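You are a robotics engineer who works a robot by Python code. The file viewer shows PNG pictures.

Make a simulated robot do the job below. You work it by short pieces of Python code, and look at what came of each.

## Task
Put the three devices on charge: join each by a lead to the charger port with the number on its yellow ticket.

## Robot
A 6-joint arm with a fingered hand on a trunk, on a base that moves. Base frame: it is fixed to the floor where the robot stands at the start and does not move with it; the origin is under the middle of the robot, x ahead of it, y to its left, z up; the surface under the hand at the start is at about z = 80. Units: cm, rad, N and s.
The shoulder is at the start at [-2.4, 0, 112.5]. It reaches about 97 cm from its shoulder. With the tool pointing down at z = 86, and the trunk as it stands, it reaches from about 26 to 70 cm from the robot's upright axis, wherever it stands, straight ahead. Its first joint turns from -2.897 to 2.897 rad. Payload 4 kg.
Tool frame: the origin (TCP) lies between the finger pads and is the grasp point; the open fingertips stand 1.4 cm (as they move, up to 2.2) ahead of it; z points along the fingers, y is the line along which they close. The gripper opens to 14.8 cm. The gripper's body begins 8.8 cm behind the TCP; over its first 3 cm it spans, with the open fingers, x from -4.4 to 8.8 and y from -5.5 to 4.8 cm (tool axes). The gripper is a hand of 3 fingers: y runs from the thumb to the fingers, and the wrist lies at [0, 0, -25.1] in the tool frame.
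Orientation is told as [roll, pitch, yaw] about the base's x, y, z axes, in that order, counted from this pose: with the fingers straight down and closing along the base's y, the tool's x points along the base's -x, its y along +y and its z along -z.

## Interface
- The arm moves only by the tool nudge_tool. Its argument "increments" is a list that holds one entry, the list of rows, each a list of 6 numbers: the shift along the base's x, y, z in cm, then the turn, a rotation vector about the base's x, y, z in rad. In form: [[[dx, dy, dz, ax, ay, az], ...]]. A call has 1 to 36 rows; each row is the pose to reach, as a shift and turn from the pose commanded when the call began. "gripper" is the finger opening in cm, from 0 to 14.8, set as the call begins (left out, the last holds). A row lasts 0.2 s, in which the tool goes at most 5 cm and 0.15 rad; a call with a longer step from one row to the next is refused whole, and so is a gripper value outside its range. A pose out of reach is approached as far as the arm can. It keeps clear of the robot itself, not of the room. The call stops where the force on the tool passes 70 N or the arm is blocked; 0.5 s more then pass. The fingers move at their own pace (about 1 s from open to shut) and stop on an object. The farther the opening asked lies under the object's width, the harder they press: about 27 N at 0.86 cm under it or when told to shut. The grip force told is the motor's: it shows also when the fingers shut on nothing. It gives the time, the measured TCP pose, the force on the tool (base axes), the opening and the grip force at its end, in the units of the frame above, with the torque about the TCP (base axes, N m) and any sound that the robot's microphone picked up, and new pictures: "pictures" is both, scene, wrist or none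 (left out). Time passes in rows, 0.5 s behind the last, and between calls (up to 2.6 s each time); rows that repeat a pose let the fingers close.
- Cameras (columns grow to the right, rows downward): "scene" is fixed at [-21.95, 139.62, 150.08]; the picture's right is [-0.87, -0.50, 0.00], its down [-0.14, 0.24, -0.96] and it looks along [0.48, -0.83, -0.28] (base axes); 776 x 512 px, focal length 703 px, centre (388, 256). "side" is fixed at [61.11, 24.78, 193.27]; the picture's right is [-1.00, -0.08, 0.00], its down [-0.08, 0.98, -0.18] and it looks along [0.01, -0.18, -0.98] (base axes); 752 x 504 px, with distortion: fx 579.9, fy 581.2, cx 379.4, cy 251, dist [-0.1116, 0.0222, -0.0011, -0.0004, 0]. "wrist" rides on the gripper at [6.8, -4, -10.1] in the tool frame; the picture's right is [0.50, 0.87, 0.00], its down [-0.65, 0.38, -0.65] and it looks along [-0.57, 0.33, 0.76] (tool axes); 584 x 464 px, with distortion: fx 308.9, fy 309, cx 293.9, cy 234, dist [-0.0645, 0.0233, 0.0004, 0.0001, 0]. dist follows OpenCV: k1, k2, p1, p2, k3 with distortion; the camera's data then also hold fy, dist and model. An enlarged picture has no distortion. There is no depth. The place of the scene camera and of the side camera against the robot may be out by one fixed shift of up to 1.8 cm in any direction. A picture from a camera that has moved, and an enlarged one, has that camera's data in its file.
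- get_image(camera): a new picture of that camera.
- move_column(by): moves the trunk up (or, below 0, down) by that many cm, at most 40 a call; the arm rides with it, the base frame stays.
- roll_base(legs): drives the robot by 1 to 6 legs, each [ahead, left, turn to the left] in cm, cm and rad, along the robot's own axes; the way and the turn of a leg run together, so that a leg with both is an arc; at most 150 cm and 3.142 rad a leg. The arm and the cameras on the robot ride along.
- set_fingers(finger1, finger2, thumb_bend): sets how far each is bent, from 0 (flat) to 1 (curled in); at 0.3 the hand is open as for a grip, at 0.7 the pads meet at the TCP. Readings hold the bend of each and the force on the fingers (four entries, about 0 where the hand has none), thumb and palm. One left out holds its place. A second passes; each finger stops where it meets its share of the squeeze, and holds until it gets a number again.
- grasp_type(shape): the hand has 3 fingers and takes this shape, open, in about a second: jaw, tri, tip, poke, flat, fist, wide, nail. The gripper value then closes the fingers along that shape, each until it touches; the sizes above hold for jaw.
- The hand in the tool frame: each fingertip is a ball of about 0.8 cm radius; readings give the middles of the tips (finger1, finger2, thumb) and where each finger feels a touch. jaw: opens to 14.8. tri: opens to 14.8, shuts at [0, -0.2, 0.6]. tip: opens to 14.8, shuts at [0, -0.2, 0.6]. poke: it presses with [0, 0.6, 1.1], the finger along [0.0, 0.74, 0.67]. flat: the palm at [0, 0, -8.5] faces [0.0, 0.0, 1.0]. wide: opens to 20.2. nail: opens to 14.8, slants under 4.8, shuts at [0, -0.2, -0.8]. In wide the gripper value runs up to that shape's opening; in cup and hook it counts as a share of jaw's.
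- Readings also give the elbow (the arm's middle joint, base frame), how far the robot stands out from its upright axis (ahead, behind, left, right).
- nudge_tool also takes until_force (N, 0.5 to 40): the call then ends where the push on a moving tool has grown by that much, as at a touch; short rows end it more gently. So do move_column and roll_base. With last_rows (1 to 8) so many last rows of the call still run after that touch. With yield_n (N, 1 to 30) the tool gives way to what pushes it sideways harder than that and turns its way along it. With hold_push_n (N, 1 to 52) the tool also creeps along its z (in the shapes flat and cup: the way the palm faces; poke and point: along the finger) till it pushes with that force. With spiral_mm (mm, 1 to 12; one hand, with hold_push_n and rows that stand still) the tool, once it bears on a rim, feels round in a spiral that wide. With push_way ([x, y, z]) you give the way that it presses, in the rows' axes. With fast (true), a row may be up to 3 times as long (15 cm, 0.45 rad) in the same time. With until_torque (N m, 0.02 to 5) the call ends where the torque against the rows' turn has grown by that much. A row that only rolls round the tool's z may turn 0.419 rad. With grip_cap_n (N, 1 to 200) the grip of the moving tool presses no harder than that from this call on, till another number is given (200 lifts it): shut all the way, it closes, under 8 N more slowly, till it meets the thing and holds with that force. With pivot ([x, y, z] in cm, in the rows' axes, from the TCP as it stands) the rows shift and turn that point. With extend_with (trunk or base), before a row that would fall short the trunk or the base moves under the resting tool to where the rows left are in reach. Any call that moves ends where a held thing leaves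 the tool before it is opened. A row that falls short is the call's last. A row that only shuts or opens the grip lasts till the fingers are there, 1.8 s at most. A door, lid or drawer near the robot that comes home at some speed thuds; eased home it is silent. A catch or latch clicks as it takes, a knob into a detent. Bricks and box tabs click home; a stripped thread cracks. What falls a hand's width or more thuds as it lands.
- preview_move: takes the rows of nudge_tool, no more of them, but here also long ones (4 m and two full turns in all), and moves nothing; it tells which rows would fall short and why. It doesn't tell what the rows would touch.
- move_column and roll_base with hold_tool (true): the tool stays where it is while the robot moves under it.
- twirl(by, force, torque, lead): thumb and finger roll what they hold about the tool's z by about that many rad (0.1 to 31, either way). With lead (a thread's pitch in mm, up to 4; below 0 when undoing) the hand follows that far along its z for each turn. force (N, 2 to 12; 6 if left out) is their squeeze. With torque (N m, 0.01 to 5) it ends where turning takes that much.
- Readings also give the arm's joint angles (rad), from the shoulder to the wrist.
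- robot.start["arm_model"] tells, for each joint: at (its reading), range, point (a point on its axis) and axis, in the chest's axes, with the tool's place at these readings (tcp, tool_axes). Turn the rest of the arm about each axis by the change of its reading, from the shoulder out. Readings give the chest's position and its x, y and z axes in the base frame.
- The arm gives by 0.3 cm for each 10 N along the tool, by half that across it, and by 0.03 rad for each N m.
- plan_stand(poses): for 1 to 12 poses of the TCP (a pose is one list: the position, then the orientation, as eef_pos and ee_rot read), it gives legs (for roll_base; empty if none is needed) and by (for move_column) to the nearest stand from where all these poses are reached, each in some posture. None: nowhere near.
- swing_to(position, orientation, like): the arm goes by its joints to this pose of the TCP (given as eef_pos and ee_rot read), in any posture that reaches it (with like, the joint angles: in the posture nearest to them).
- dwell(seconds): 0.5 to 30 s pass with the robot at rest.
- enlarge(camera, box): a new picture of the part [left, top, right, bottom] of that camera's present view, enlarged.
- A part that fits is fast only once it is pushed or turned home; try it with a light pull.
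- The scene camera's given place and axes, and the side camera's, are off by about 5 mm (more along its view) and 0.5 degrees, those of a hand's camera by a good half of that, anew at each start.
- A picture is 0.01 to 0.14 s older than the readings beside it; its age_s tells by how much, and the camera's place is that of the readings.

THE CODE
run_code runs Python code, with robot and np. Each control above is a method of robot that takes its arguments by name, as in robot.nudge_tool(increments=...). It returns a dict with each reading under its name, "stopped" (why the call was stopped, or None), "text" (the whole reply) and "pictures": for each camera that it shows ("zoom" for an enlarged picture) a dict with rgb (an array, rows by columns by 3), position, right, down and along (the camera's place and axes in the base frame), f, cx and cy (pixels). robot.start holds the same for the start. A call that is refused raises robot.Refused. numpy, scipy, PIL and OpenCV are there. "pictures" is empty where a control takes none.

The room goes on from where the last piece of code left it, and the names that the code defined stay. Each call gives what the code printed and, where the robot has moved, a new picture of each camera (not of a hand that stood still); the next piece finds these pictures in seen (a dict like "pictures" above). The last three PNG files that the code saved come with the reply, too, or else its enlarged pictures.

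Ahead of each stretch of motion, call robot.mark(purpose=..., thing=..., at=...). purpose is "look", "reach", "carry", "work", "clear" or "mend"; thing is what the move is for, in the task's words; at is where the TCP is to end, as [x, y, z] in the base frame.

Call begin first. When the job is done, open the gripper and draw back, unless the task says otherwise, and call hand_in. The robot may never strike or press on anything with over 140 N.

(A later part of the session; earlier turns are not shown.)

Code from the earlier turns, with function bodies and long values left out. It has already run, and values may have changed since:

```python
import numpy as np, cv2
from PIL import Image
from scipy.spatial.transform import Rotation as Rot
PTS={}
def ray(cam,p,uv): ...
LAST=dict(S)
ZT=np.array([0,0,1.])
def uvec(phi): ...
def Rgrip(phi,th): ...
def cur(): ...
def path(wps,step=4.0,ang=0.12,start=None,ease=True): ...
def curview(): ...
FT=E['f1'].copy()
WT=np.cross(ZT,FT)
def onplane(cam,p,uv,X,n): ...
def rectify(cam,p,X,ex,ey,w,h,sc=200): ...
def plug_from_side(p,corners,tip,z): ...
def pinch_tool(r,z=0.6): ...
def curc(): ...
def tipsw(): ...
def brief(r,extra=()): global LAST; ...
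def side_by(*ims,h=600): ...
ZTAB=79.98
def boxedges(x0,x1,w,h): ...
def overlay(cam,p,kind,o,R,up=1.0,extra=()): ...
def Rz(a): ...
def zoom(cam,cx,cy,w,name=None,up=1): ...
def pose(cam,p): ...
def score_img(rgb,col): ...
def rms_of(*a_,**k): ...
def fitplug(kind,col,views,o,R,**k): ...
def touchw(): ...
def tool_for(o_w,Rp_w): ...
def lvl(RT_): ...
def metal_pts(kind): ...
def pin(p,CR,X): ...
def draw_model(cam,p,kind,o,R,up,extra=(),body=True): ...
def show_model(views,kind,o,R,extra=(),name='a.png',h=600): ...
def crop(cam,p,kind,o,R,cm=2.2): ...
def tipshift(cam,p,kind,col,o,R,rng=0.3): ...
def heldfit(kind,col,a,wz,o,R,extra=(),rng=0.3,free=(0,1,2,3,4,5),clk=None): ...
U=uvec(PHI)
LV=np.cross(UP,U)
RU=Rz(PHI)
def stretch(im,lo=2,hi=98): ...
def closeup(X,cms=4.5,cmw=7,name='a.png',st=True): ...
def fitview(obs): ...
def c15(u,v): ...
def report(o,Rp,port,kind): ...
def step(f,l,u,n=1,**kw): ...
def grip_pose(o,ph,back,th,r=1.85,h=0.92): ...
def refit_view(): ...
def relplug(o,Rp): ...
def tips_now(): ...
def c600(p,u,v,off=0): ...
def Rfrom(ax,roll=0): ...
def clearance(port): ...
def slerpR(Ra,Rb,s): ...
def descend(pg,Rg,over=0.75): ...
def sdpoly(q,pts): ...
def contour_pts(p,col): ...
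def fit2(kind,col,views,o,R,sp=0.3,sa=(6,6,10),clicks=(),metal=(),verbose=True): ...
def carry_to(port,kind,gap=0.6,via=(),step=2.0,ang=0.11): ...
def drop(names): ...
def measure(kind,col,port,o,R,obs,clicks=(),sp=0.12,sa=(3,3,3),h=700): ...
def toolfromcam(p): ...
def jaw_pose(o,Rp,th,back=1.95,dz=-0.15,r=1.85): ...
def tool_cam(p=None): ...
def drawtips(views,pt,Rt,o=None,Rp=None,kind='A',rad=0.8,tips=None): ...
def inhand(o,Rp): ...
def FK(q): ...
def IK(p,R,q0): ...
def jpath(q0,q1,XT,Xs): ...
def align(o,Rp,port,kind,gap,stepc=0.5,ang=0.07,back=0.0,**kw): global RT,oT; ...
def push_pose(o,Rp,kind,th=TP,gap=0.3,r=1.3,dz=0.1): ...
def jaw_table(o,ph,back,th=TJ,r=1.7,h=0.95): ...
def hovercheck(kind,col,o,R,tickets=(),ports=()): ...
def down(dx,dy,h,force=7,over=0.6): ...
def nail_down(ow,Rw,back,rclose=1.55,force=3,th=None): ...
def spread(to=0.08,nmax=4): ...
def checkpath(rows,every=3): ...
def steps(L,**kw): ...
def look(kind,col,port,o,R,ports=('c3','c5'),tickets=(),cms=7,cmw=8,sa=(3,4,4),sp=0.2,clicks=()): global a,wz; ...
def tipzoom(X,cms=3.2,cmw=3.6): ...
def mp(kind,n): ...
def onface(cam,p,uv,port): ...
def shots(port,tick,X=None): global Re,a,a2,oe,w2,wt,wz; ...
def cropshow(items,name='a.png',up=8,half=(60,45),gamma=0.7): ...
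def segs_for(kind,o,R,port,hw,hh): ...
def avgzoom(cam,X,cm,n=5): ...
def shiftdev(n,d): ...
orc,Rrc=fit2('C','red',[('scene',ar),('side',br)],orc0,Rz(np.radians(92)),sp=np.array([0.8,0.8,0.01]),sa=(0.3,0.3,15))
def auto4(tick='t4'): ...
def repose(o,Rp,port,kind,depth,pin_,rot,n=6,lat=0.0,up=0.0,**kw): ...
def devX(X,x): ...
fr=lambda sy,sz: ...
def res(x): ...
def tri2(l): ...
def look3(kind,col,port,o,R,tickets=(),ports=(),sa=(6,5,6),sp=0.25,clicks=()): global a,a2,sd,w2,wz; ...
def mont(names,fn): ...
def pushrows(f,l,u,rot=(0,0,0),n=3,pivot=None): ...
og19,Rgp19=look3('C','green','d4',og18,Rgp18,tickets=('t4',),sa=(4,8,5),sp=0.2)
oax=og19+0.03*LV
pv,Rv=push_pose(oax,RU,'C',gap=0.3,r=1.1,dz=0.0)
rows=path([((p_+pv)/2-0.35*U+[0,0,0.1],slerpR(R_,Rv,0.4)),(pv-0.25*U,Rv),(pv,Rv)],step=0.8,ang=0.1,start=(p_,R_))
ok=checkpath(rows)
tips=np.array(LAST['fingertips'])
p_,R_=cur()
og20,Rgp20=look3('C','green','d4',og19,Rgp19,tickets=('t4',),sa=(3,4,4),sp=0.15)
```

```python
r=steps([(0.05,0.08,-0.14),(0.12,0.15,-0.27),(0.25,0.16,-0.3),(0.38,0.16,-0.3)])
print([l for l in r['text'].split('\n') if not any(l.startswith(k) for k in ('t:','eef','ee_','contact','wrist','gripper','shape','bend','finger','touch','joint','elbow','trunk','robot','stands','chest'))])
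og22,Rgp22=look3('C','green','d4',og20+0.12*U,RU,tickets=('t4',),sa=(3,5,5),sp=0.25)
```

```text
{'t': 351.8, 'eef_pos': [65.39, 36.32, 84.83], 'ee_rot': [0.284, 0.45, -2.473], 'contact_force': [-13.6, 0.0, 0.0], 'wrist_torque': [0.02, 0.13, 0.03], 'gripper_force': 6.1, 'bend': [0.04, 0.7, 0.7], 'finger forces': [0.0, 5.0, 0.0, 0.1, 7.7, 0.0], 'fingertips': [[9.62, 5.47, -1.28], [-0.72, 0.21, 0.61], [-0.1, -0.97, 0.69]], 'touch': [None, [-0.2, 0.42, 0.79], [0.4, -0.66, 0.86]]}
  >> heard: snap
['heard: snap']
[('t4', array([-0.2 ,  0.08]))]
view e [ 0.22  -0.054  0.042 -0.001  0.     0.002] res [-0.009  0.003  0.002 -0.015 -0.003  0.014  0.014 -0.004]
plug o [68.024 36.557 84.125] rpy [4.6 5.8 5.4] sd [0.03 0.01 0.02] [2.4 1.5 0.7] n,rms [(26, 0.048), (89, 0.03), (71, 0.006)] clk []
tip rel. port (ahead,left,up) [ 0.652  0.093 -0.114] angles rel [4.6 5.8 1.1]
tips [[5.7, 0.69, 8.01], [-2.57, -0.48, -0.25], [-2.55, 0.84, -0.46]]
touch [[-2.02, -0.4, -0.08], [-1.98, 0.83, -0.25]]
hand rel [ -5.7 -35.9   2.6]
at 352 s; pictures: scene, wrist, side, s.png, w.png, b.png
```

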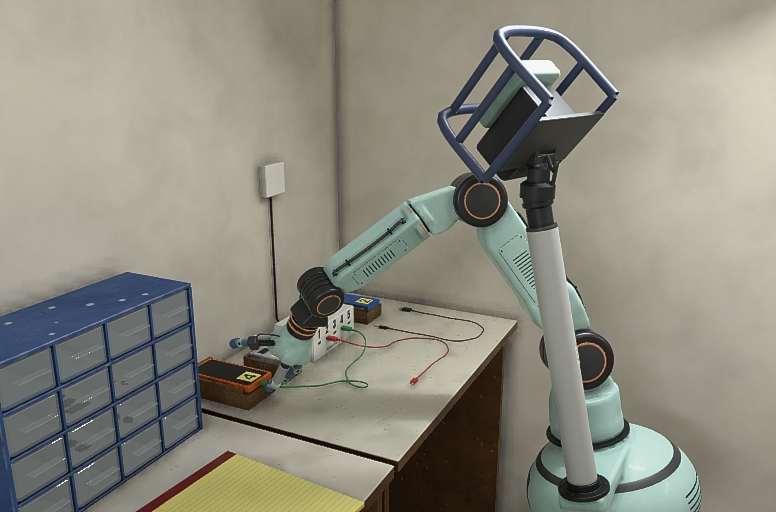

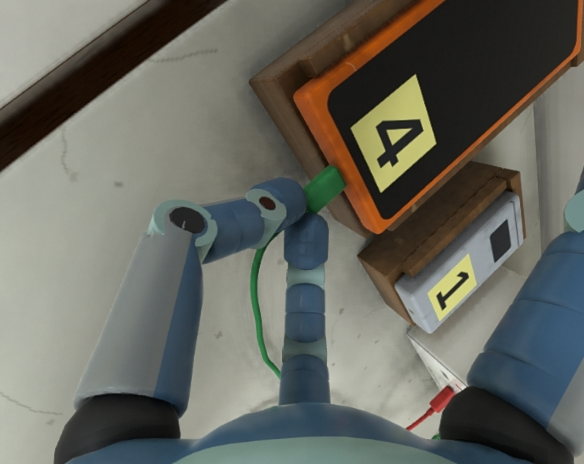

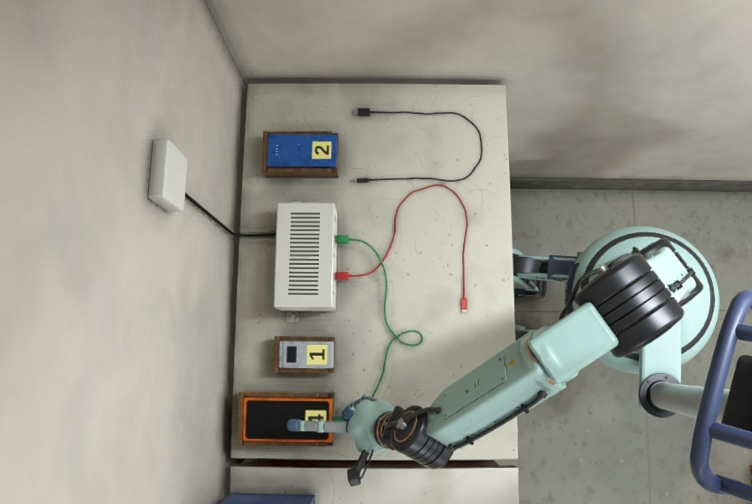

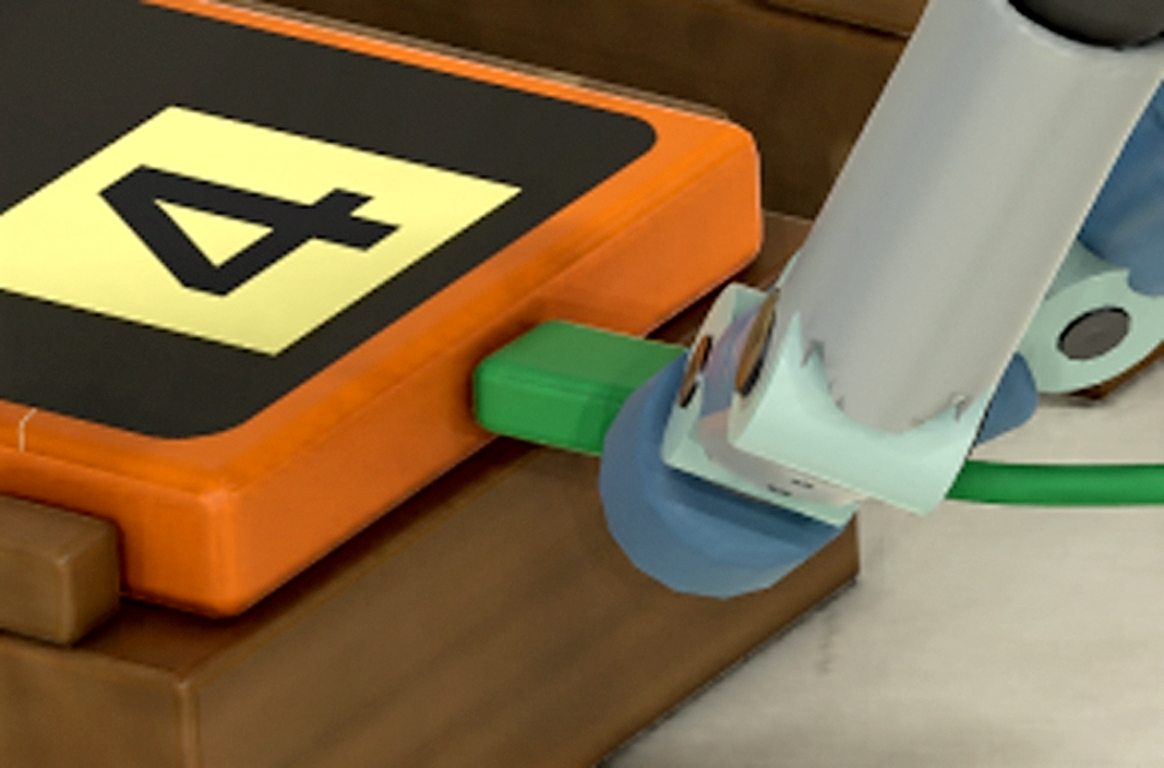

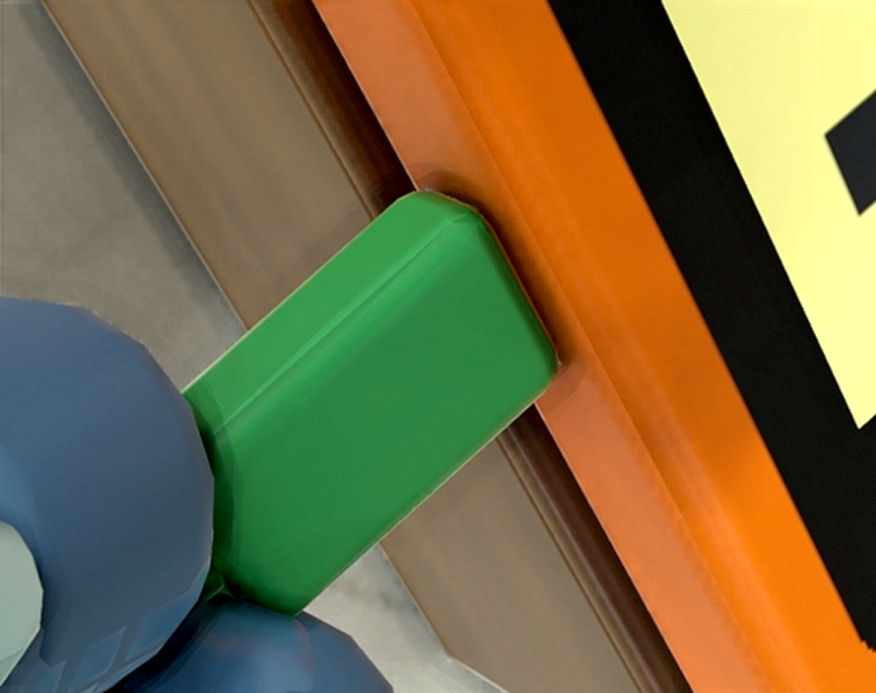

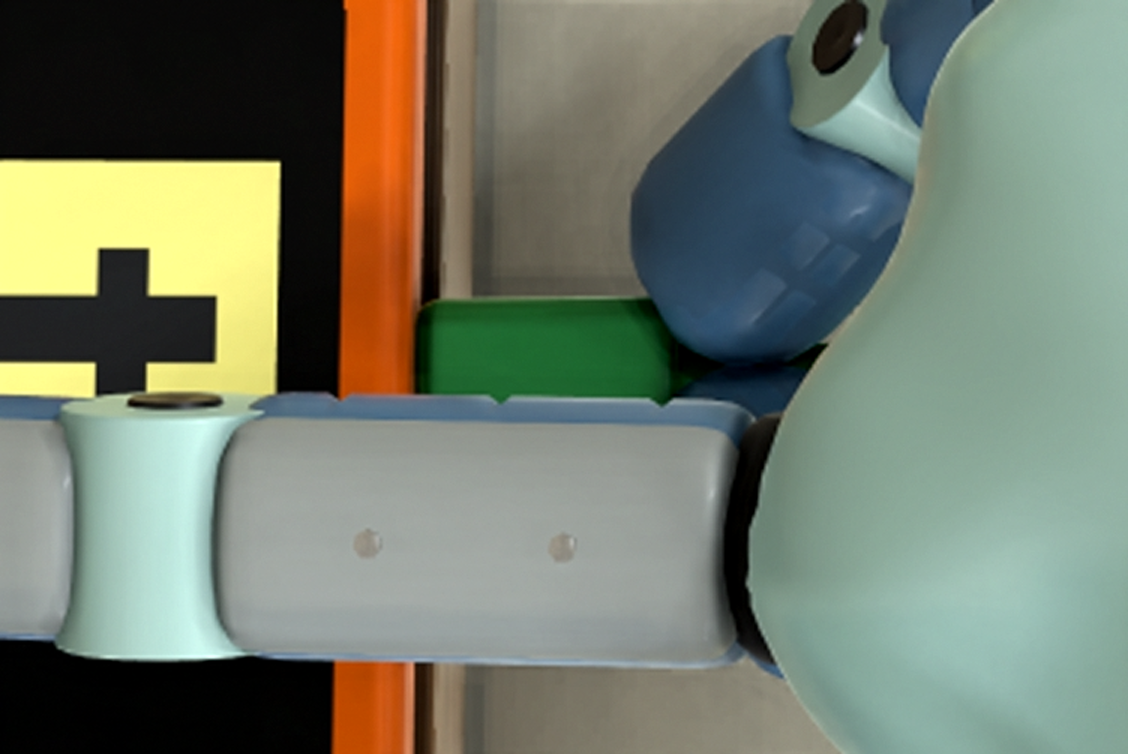

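```python
def ontable(kind,col,o,R,cm=7):
    s_=avgzoom('side',o+R@[-1,0,0],cm,n=2); c_=avgzoom('scene',o+R@[-1,0,0],cm,n=2)
    o_,R_2=fit2(kind,col,[('scene',c_),('side',s_)],o,R,sp=np.array([0.4,0.4,0.02]),sa=(0.5,1.0,8))
    return o_,R_2,c_,s_
orc,Rrc,c_,s_=ontable('C','red',orc,Rrc)
show_model([('scene',c_),('side',s_)],'C',orc,Rrc,h=520)
pd=zoom('side',370,130,170); Image.fromarray(pd['rgb']).save('b.png')
ps=zoom('scene',410,310,200); Image.fromarray(ps['rgb']).save('s.png')
```

```text
plug o [44.316 13.829 80.368] rpy [-0.   0.  94.3] sd [0.01 0.   0.01] [0.5 0.7 0.4] n,rms [(91, 0.015), (142, 0.009)] clk []
at 352 s; pictures: a.png, b.png, s.png
```

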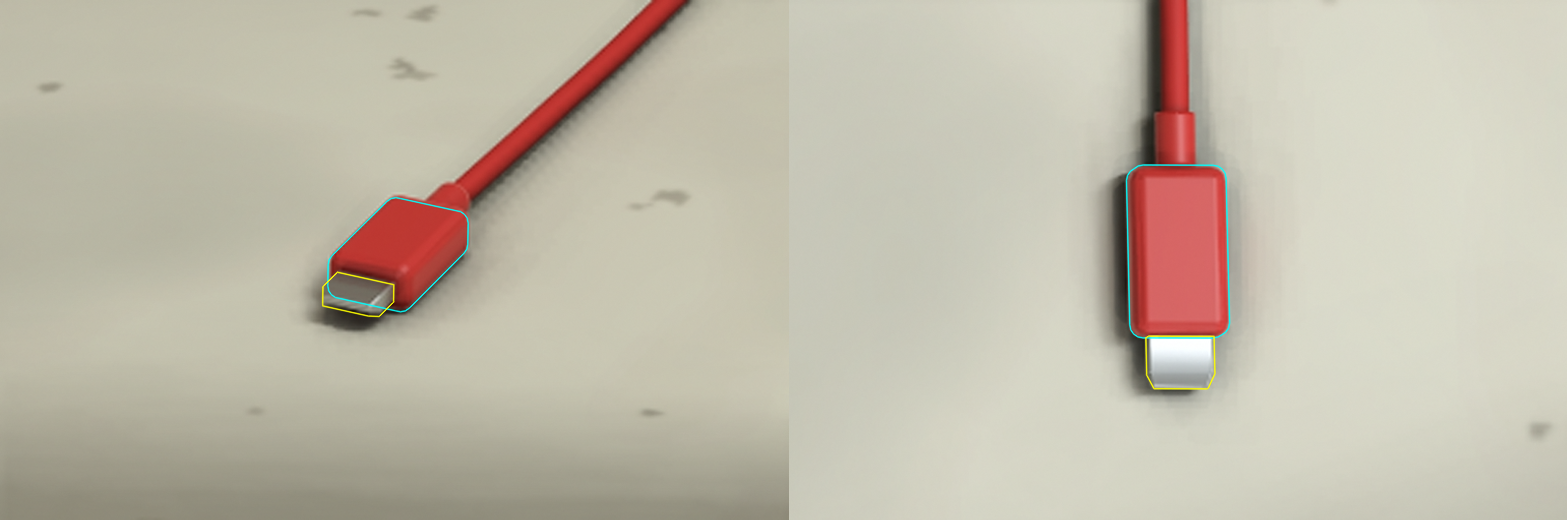

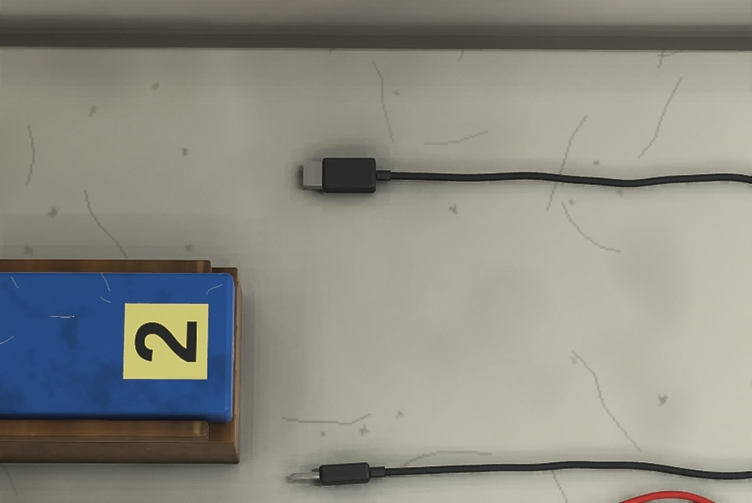

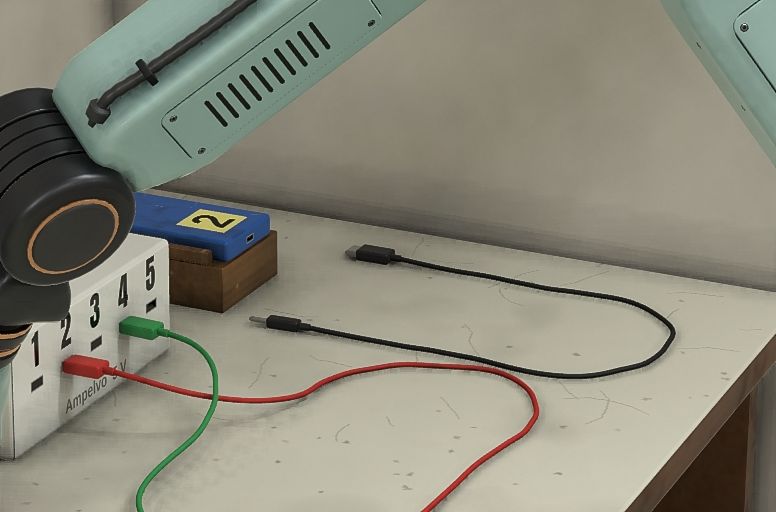

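```python
def onz(cam,p,uv,z):
    C,d=ray(cam,p,np.array(uv,float)); return C+d[0]*(z-C[2])/d[0][2]
print('edge',onz('side',pd,(350,49),ZTAB),onz('side',pd,(740,50),ZTAB),'shadow top',onz('side',pd,(350,27),ZTAB))
pw=zoom('side',600,185,120); Image.fromarray(pw['rgb']).save('b.png')
print('floor line',[np.round(onz('side',seen['side'],uv,0),1) for uv in ((520,188),(600,189),(740,191))])
print('corner',tri2([('scene',seen['scene'],(337,100)),('side',seen['side'],(222,32))]))
FT1,WT1=FT.copy(),WT.copy()
FT2=np.array([0,-1.,0]); WT2=np.cross(ZT,FT2)
def usepair(k):
    global FT,WT,PAIR,THIRD
    if k=='ff': FT,WT,PAIR,THIRD=FT2,WT2,[0,1],2
    else: FT,WT,PAIR,THIRD=FT1,WT1,[1,2],0
usepair('ff')
ph=np.radians(94.3); Rg=Rgrip(ph,0.0)
def seesaw_pose(o,ph,h,ahead=0.93,r3=1.65):
    Rg=Rgrip(ph,0.0); t=o+ahead*uvec(ph); t[2]=ZTAB+h
    return t-Rg@(FT*r3+np.array([0,0,0.6])),Rg
ph_,Rg=seesaw_pose(orc,ph,3.2)
p_,R_=tool_cam(); p1=p_-1.2*U
rows=path([(p1-1.5*U+[0,0,2.5],R_),(np.array([52,24,89.]),slerpR(R_,Rg,0.55)),(ph_+[0.3,0.5,2.0],Rg),(ph_,Rg)],step=3.5,ang=0.11,start=(p1,R_))
print(len(rows),ph_); checkpath([list(np.array(r_)+np.r_[p1-p_,0,0,0]) for r_ in rows])
```

```text
edge [ 67.992 -32.532  79.98 ] [ 49.02  -34.001  79.98 ] shadow top [ 68.088 -33.681  79.98 ]
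floor line [array([ 15.3, -37.4,  -0. ]), array([-13.4, -39.5,   0. ]), array([-66.7, -43.6,   0. ])]
corner [ 79.267  -8.52  139.145]
13 [44.37  13.111 83.78 ]
wrist [[-0.75, 0.62, 2.14], [-0.6, 0.71, 2.11], [-0.34, 0.82, 1.98], [-0.12, 0.91, 1.83], [-0.06, 0.83, 1.74]] min|q5| 0.615432346919065 max dq 0.08879769788795522
every row is in reach
fingertips at the last pose, as now bent (base frame): [[54.5, 8.3, 85.1], [43.9, 12.4, 83.4], [44.5, 13.8, 83.4]]
at 352 s; pictures: scene, wrist, side, b.png
```

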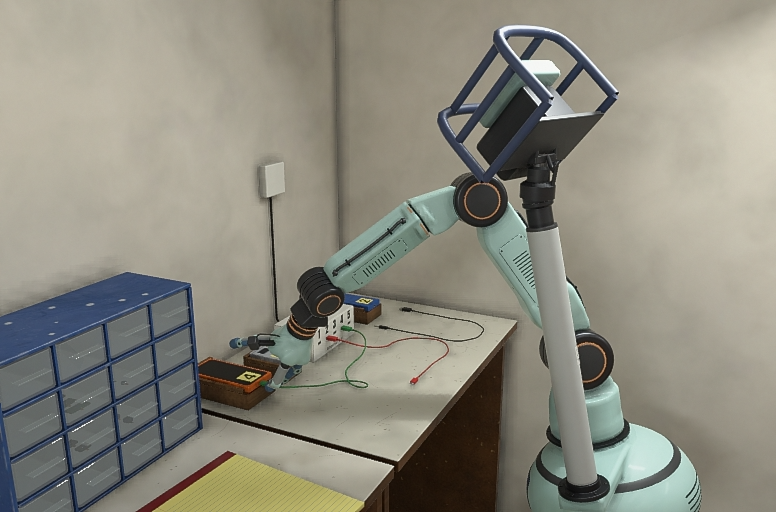

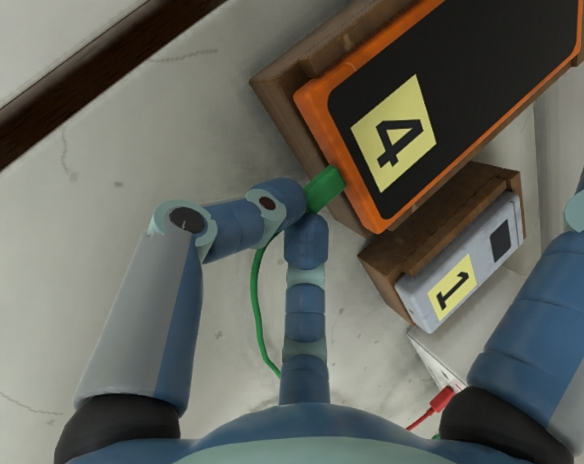

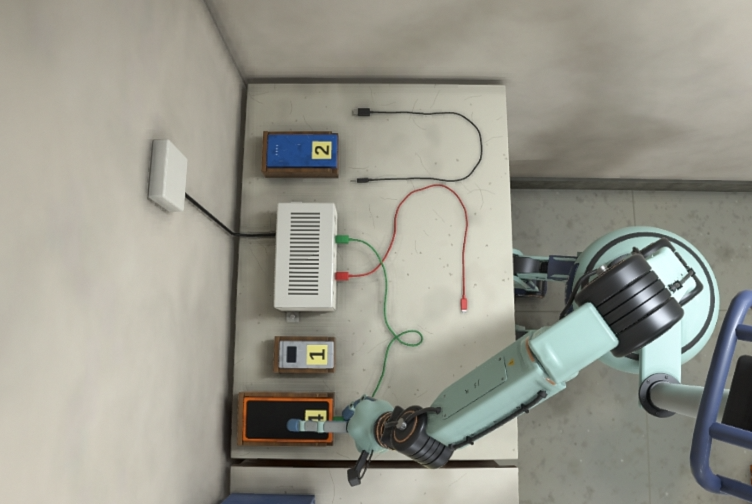

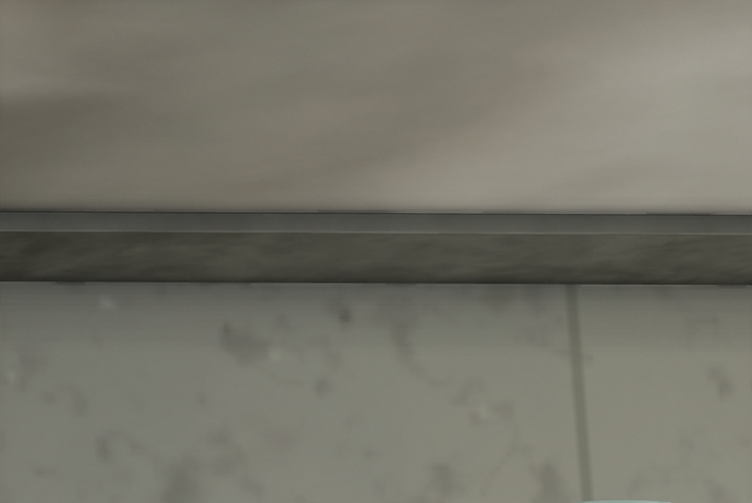

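```python
p_,R_=cur()
robot.mark(purpose='clear',thing='green lead plug in the orange device',at=[float(v) for v in p_-1.2*U])
r=steps([(-0.4,0,0),(-0.9,0,0.02),(-1.5,0,0.05)])
if r.get('stopped'): print(r['stopped'])
p_,R_=cur()
if np.linalg.norm(r['contact_force'])>3:
    r=steps([(-0.4,0,0),(-0.9,0,0.03)]); p_,R_=cur()
p_=p_+np.array([0.15,0,0])
rows=path([(p_-1.5*U+[0,0,2.5],R_),(np.array([52,24,89.]),slerpR(R_,Rg,0.55)),(ph_+[0.3,0.5,2.0],Rg),(ph_,Rg)],step=3.5,ang=0.11,start=(p_,R_))
robot.mark(purpose='reach',thing='red lead, free plug',at=[float(v) for v in ph_])
r=brief(robot.nudge_tool(increments=[rows],gripper=4.9,grip_cap_n=200),('shape','joint angles'))
r=brief(robot.set_fingers(finger1=0.61,finger2=0.61,thumb_bend=0.662))
a,wz=closeup(orc+Rrc@[-0.8,0,0.8],cms=9,cmw=10)
```

```text
{'t': 353.3, 'eef_pos': [64.41, 36.32, 85.03], 'ee_rot': [0.289, 0.453, -2.474], 'contact_force': [0.1, -1.0, -0.2], 'wrist_torque': [0.0, 0.0, -0.01], 'gripper_force': 1.5, 'bend': [0.04, 0.71, 0.7], 'finger forces': [0.0, 1.7, 0.0, 0.1, 0.9, 0.0], 'fingertips': [[9.62, 5.47, -1.28], [-0.6, 0.31, 0.44], [-0.06, -0.79, 0.6]], 'touch': [None, [-0.09, 0.45, 0.9], [0.54, -0.52, 0.86]]}
{'t': 356.5, 'eef_pos': [44.03, 13.27, 83.66], 'ee_rot': [0.0, -0.001, -3.065], 'contact_force': [-0.3, -0.2, -0.8], 'wrist_torque': [0.0, -0.04, -0.04], 'gripper_force': 0.1, 'bend': [0.6, 0.6, 0.49], 'finger forces': [0.1, 0.0, 0.1, 0.0, 0.1, 0.1], 'fingertips': [[2.81, 1.58, -0.73], [-2.76, 1.65, -0.79], [-0.05, -3.13, -0.75]], 'shape': 'nail', 'joint angles': [-0.215, -0.169, 0.0, 2.264, -0.065, 0.827, 1.745]}
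{'t': 357.8, 'eef_pos': [44.03, 13.28, 83.67], 'ee_rot': [0.0, 0.001, -3.065], 'contact_force': [0.6, -0.3, -0.2], 'mean force': [0.32, 0.04, 0.13], 'wrist_torque': [-0.01, -0.02, 0.0], 'gripper_force': 0.0, 'bend': [0.63, 0.64, 0.66], 'finger forces': [0.1, 0.0, 0.1, 0.1, 0.0, 0.0], 'fingertips': [[1.87, 1.12, 0.37], [-1.77, 1.04, 0.2], [0.05, -0.63, -0.16]]}
at 358 s; pictures: scene, wrist, side, s.png, w.png
```

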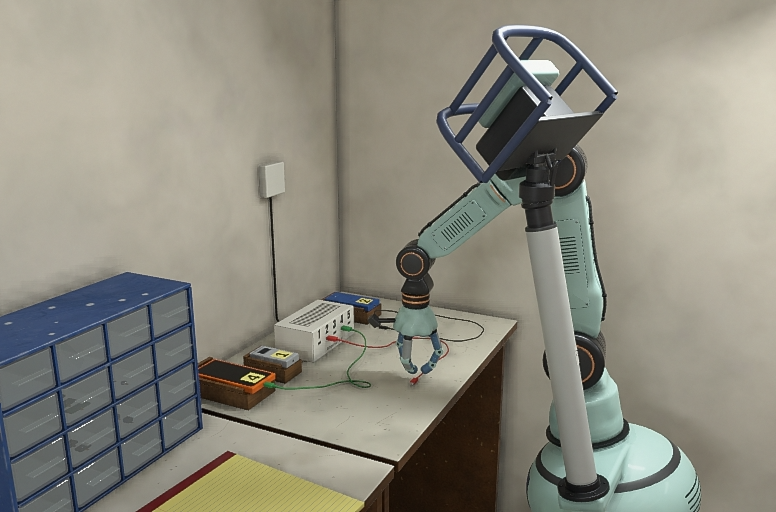

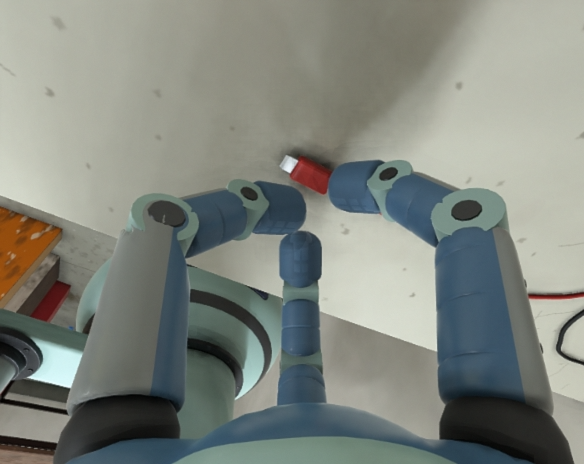

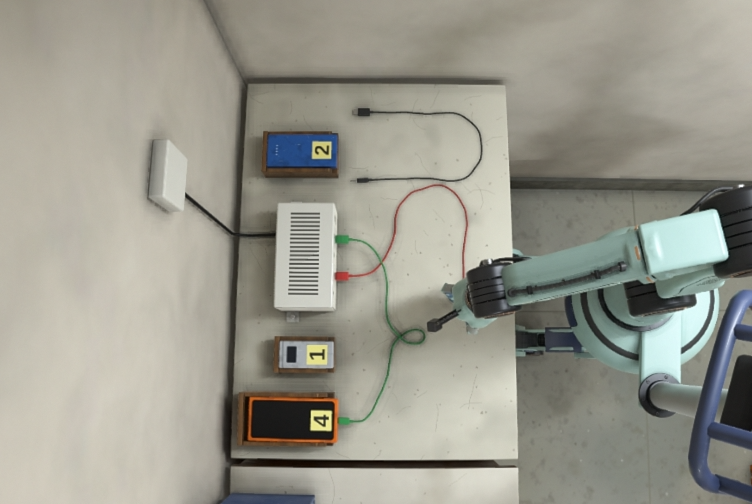

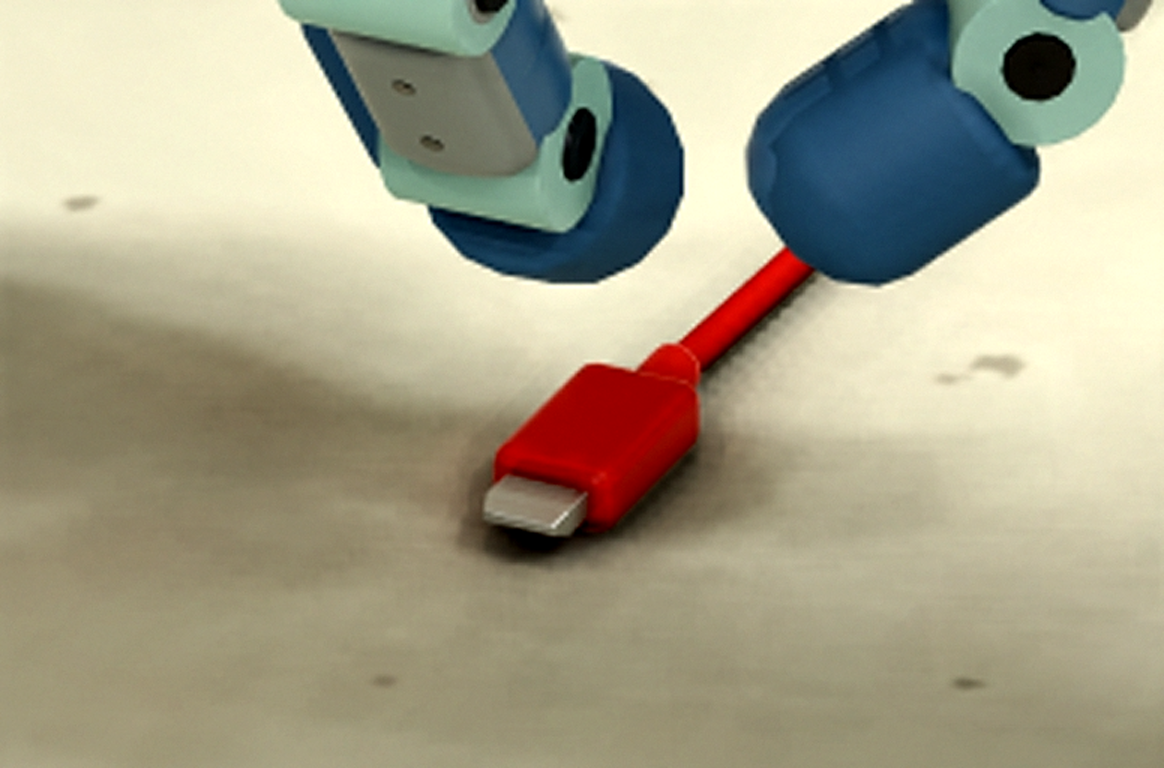

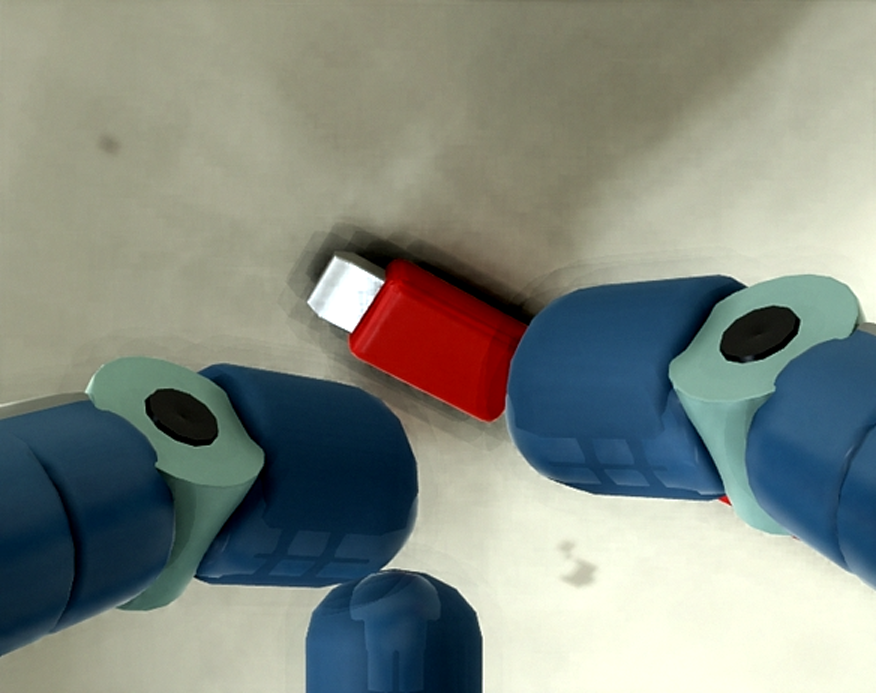

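```python
r=brief(robot.dwell(seconds=0.5))
s4=avgzoom('side',PTS['d4']+1.0*U,18,n=1); Image.fromarray(s4['rgb']).save('b.png')
s5=avgzoom('scene',PTS['d4']-0.5*U,14,n=1); Image.fromarray(s5['rgb']).save('a.png')
w0=robot.get_image(camera='wrist')['pictures']['wrist']; Image.fromarray(w0['rgb']).save('w.png')
```

```text
{'t': 358.3, 'eef_pos': [44.03, 13.28, 83.67], 'ee_rot': [0.0, 0.001, -3.065], 'contact_force': [0.5, -0.4, 0.2], 'mean force': [0.07, -0.37, -0.05], 'wrist_torque': [0.0, 0.01, -0.03], 'gripper_force': 0.0, 'bend': [0.61, 0.61, 0.65], 'finger forces': [0.0, 0.0, 0.1, 0.1, 0.0, 0.0], 'fingertips': [[2.1, 1.2, 0.66], [-2.12, 1.19, 0.57], [0.05, -1.36, 0.49]]}
at 358 s; pictures: scene, wrist, side, b.png, a.png, w.png
```

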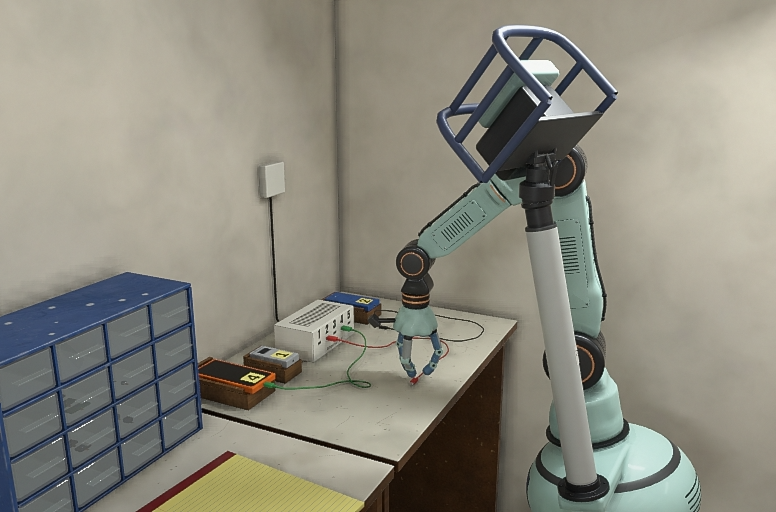

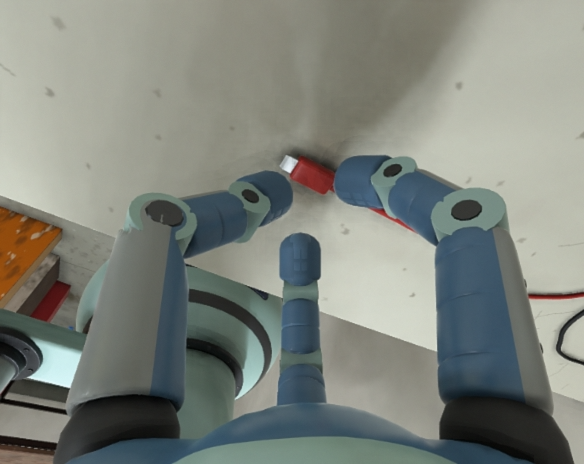

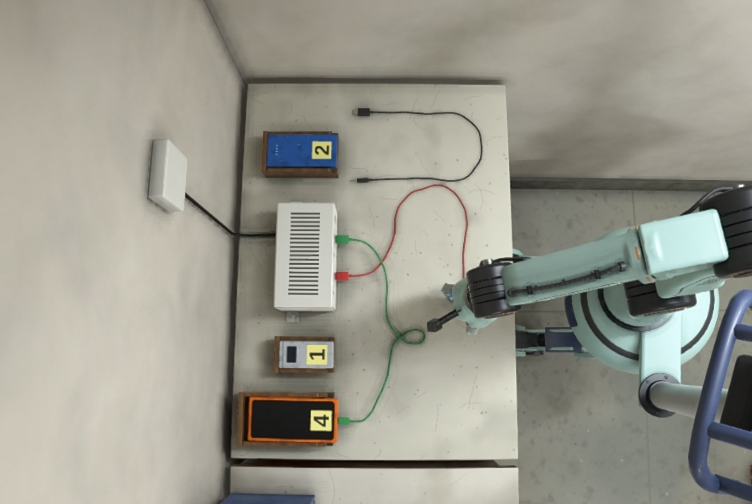

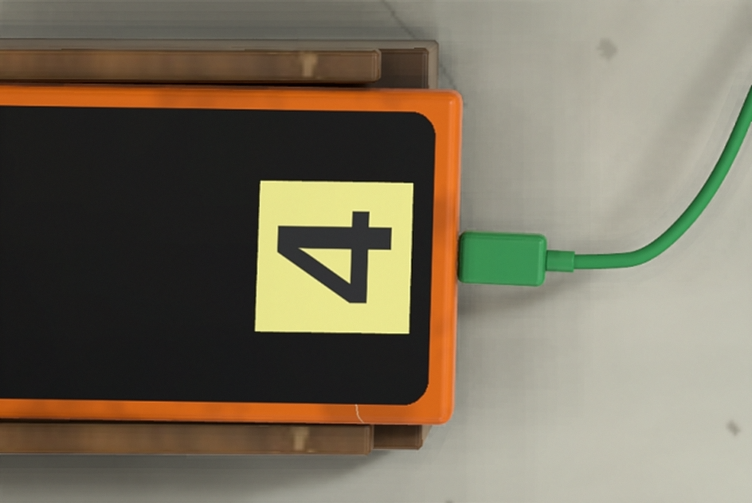

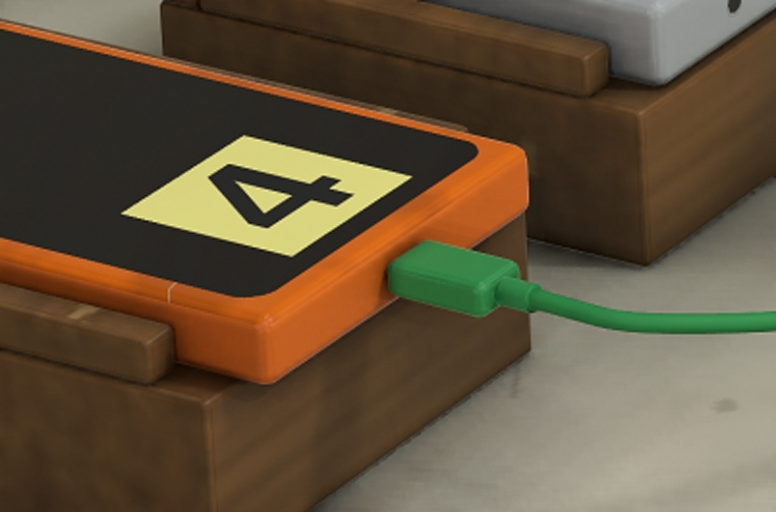

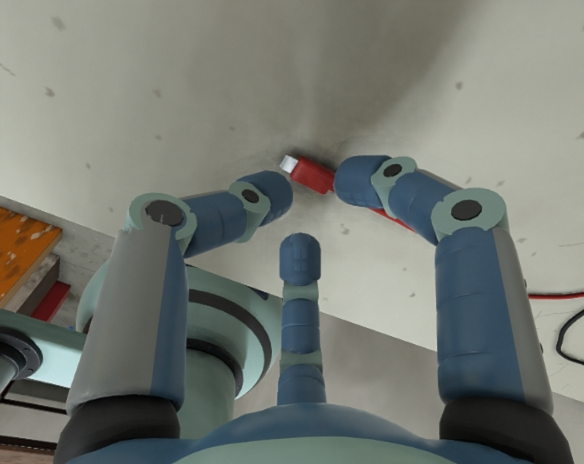

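```python
a,wz=closeup(orc+Rrc@[-0.8,0,0.8],cms=9,cmw=10)
ow,Rw=hovercheck('C','red',orc,Rrc)
ph=Rot.from_matrix(Rw).as_euler('xyz')[2]
pg,Rg=seesaw_pose(ow,ph,1.6,ahead=0.93,r3=1.48)
p_,R_=tool_cam(); print(pg-p_)
rows=path([(pg+[0,0,0.7],Rg),(pg,Rg)],step=0.45,ang=0.05,start=(p_,R_),ease=False)
robot.mark(purpose='reach',thing='red lead, free plug',at=[float(v) for v in pg-[0,0,0.7]])
r=brief(robot.nudge_tool(increments=[rows]))
a,wz=closeup(orc+Rrc@[-0.6,0,0.4],cms=7,cmw=8)
ow,Rw=hovercheck('C','red',orc,Rrc)
```

```text
plug o [44.1   13.814 80.368] rpy [-0.   0.  94.8] sd [0.02 0.01 0.01] [0.3 0.3 0.7] n,rms [(94, 0.008)] clk []
wrist-fixed diff [0.001 0.217 0.   ]
tips [[-1.79, -1.94, 2.73], [-1.75, 2.28, 2.81], [0.79, 0.09, 2.9]]
hand rel [-0.  -0.  -0.4]
[ 0.15   0.033 -1.573]
{'t': 359.6, 'eef_pos': [44.32, 13.34, 81.89], 'ee_rot': [0.0, -0.001, -3.065], 'contact_force': [0.8, -0.4, -0.3], 'wrist_torque': [-0.01, 0.0, -0.02], 'gripper_force': 0.1, 'bend': [0.61, 0.61, 0.66], 'finger forces': [0.1, 0.0, 0.1, 0.0, 0.0, 0.1], 'fingertips': [[2.1, 1.2, 0.66], [-2.12, 1.19, 0.57], [0.0, -1.61, 0.58]]}
plug o [44.214 13.844 80.368] rpy [-0.   0.  94.6] sd [0.03 0.01 0.01] [0.3 0.3 0.8] n,rms [(71, 0.006)] clk []
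wrist-fixed diff [0.023 0.1   0.   ]
tips [[-1.83, -2.21, 0.97], [-1.81, 2.01, 1.07], [0.98, -0.12, 1.06]]
hand rel [ 0.1 -0.  -0.2]
at 360 s; pictures: scene, wrist, side, s.png, w.png
```

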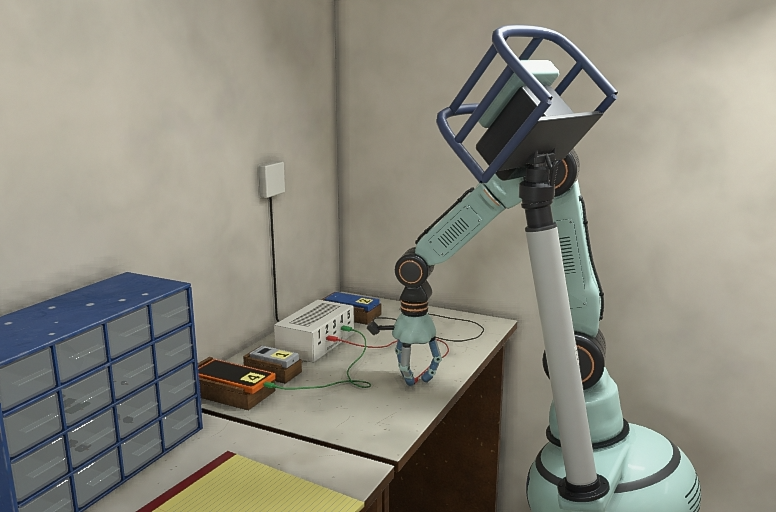

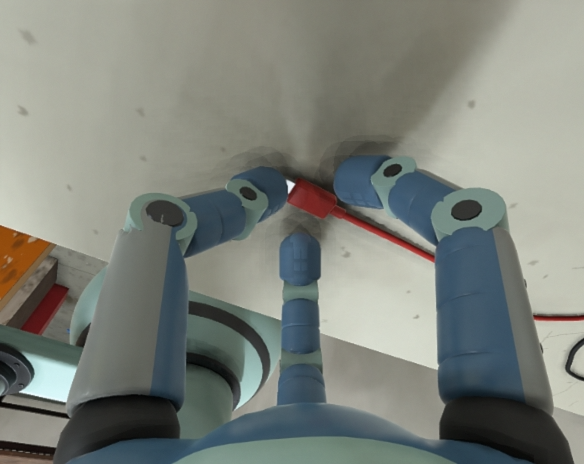

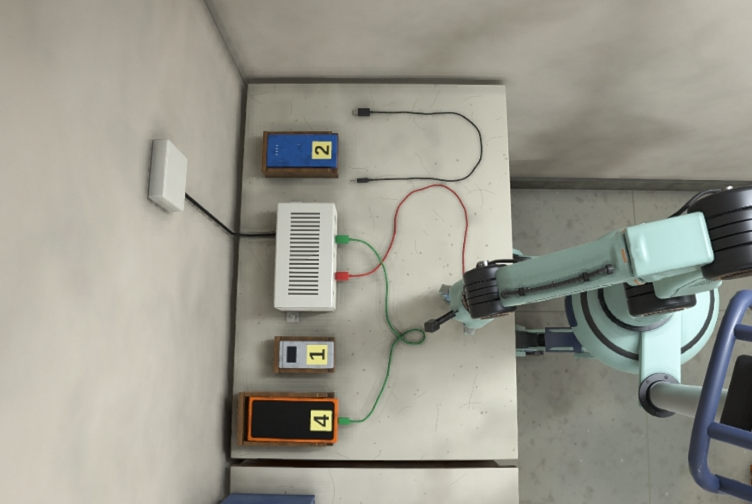

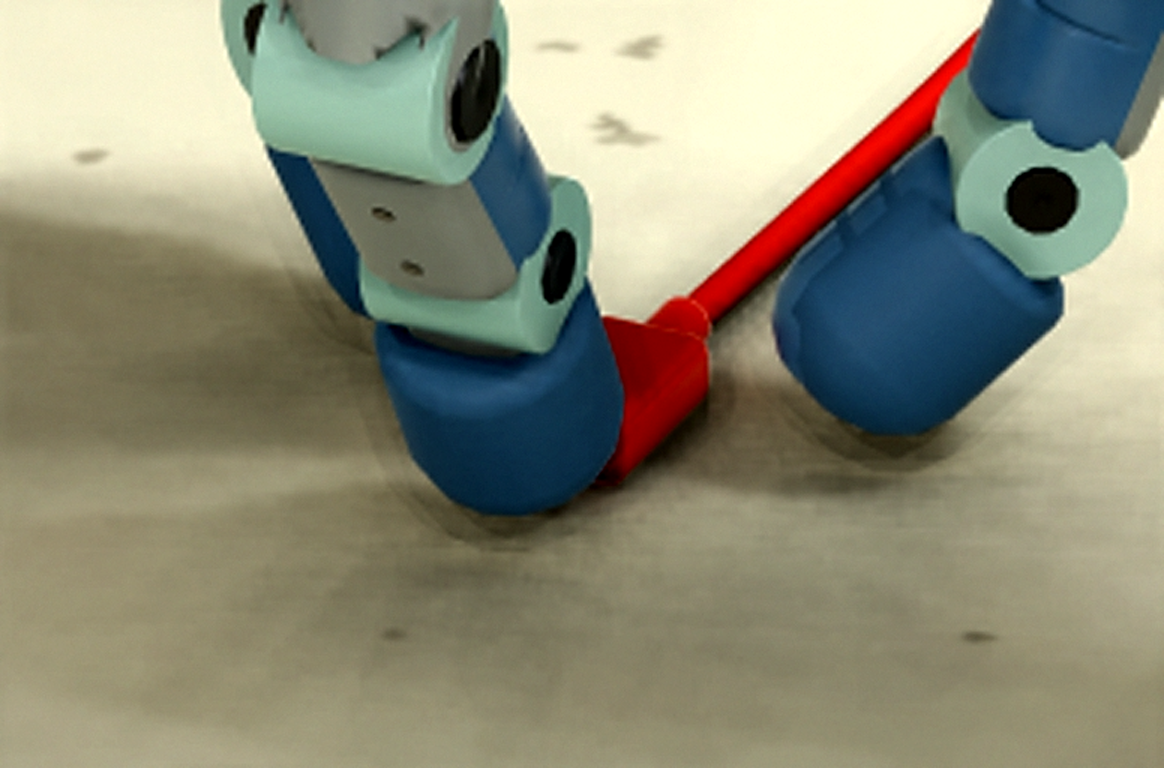

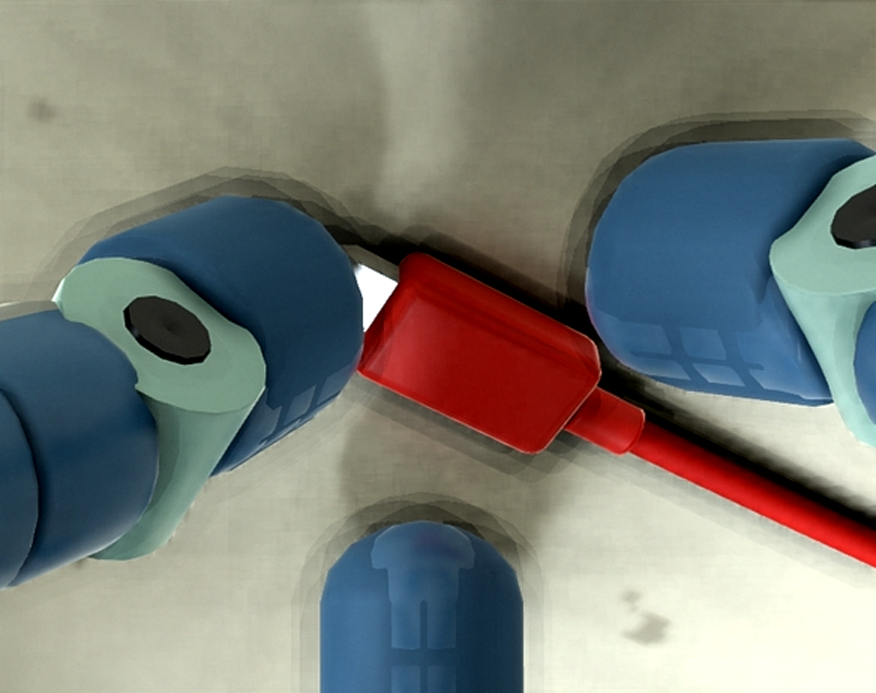

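```python
d=Rw@np.array([-0.09,0.14,0])
rows=[list(d*0.6+[0,0,-0.04])+[0,0,0],list(d+[0,0,-0.12])+[0,0,0]]+[list(d+[0,0,-0.12-0.1*i])+[0,0,0] for i in range(1,9)]
r=brief(robot.nudge_tool(increments=[[[float(v) for v in x] for x in rows]],until_force=1.8))
a,wz=closeup(orc+Rrc@[-0.6,0,0.4],cms=7,cmw=8)
```

```text
{'t': 361.7, 'eef_pos': [44.04, 13.05, 81.49], 'ee_rot': [0.0, -0.001, -3.065], 'contact_force': [-0.3, -0.2, 0.7], 'wrist_torque': [-0.04, -0.01, 0.0], 'gripper_force': 0.1, 'bend': [0.61, 0.61, 0.65], 'finger forces': [0.0, 0.0, 0.0, 0.0, 0.3, 0.0], 'fingertips': [[2.1, 1.2, 0.66], [-2.09, 1.34, 0.47], [0.0, -1.61, 0.58]], 'stopped': "stopped in row 8: the force on the tool changed by as much as was asked; the commanded pose now lies on the row's line, as far along as the tool got"}
at 362 s; pictures: scene, wrist, side, s.png, w.png
```

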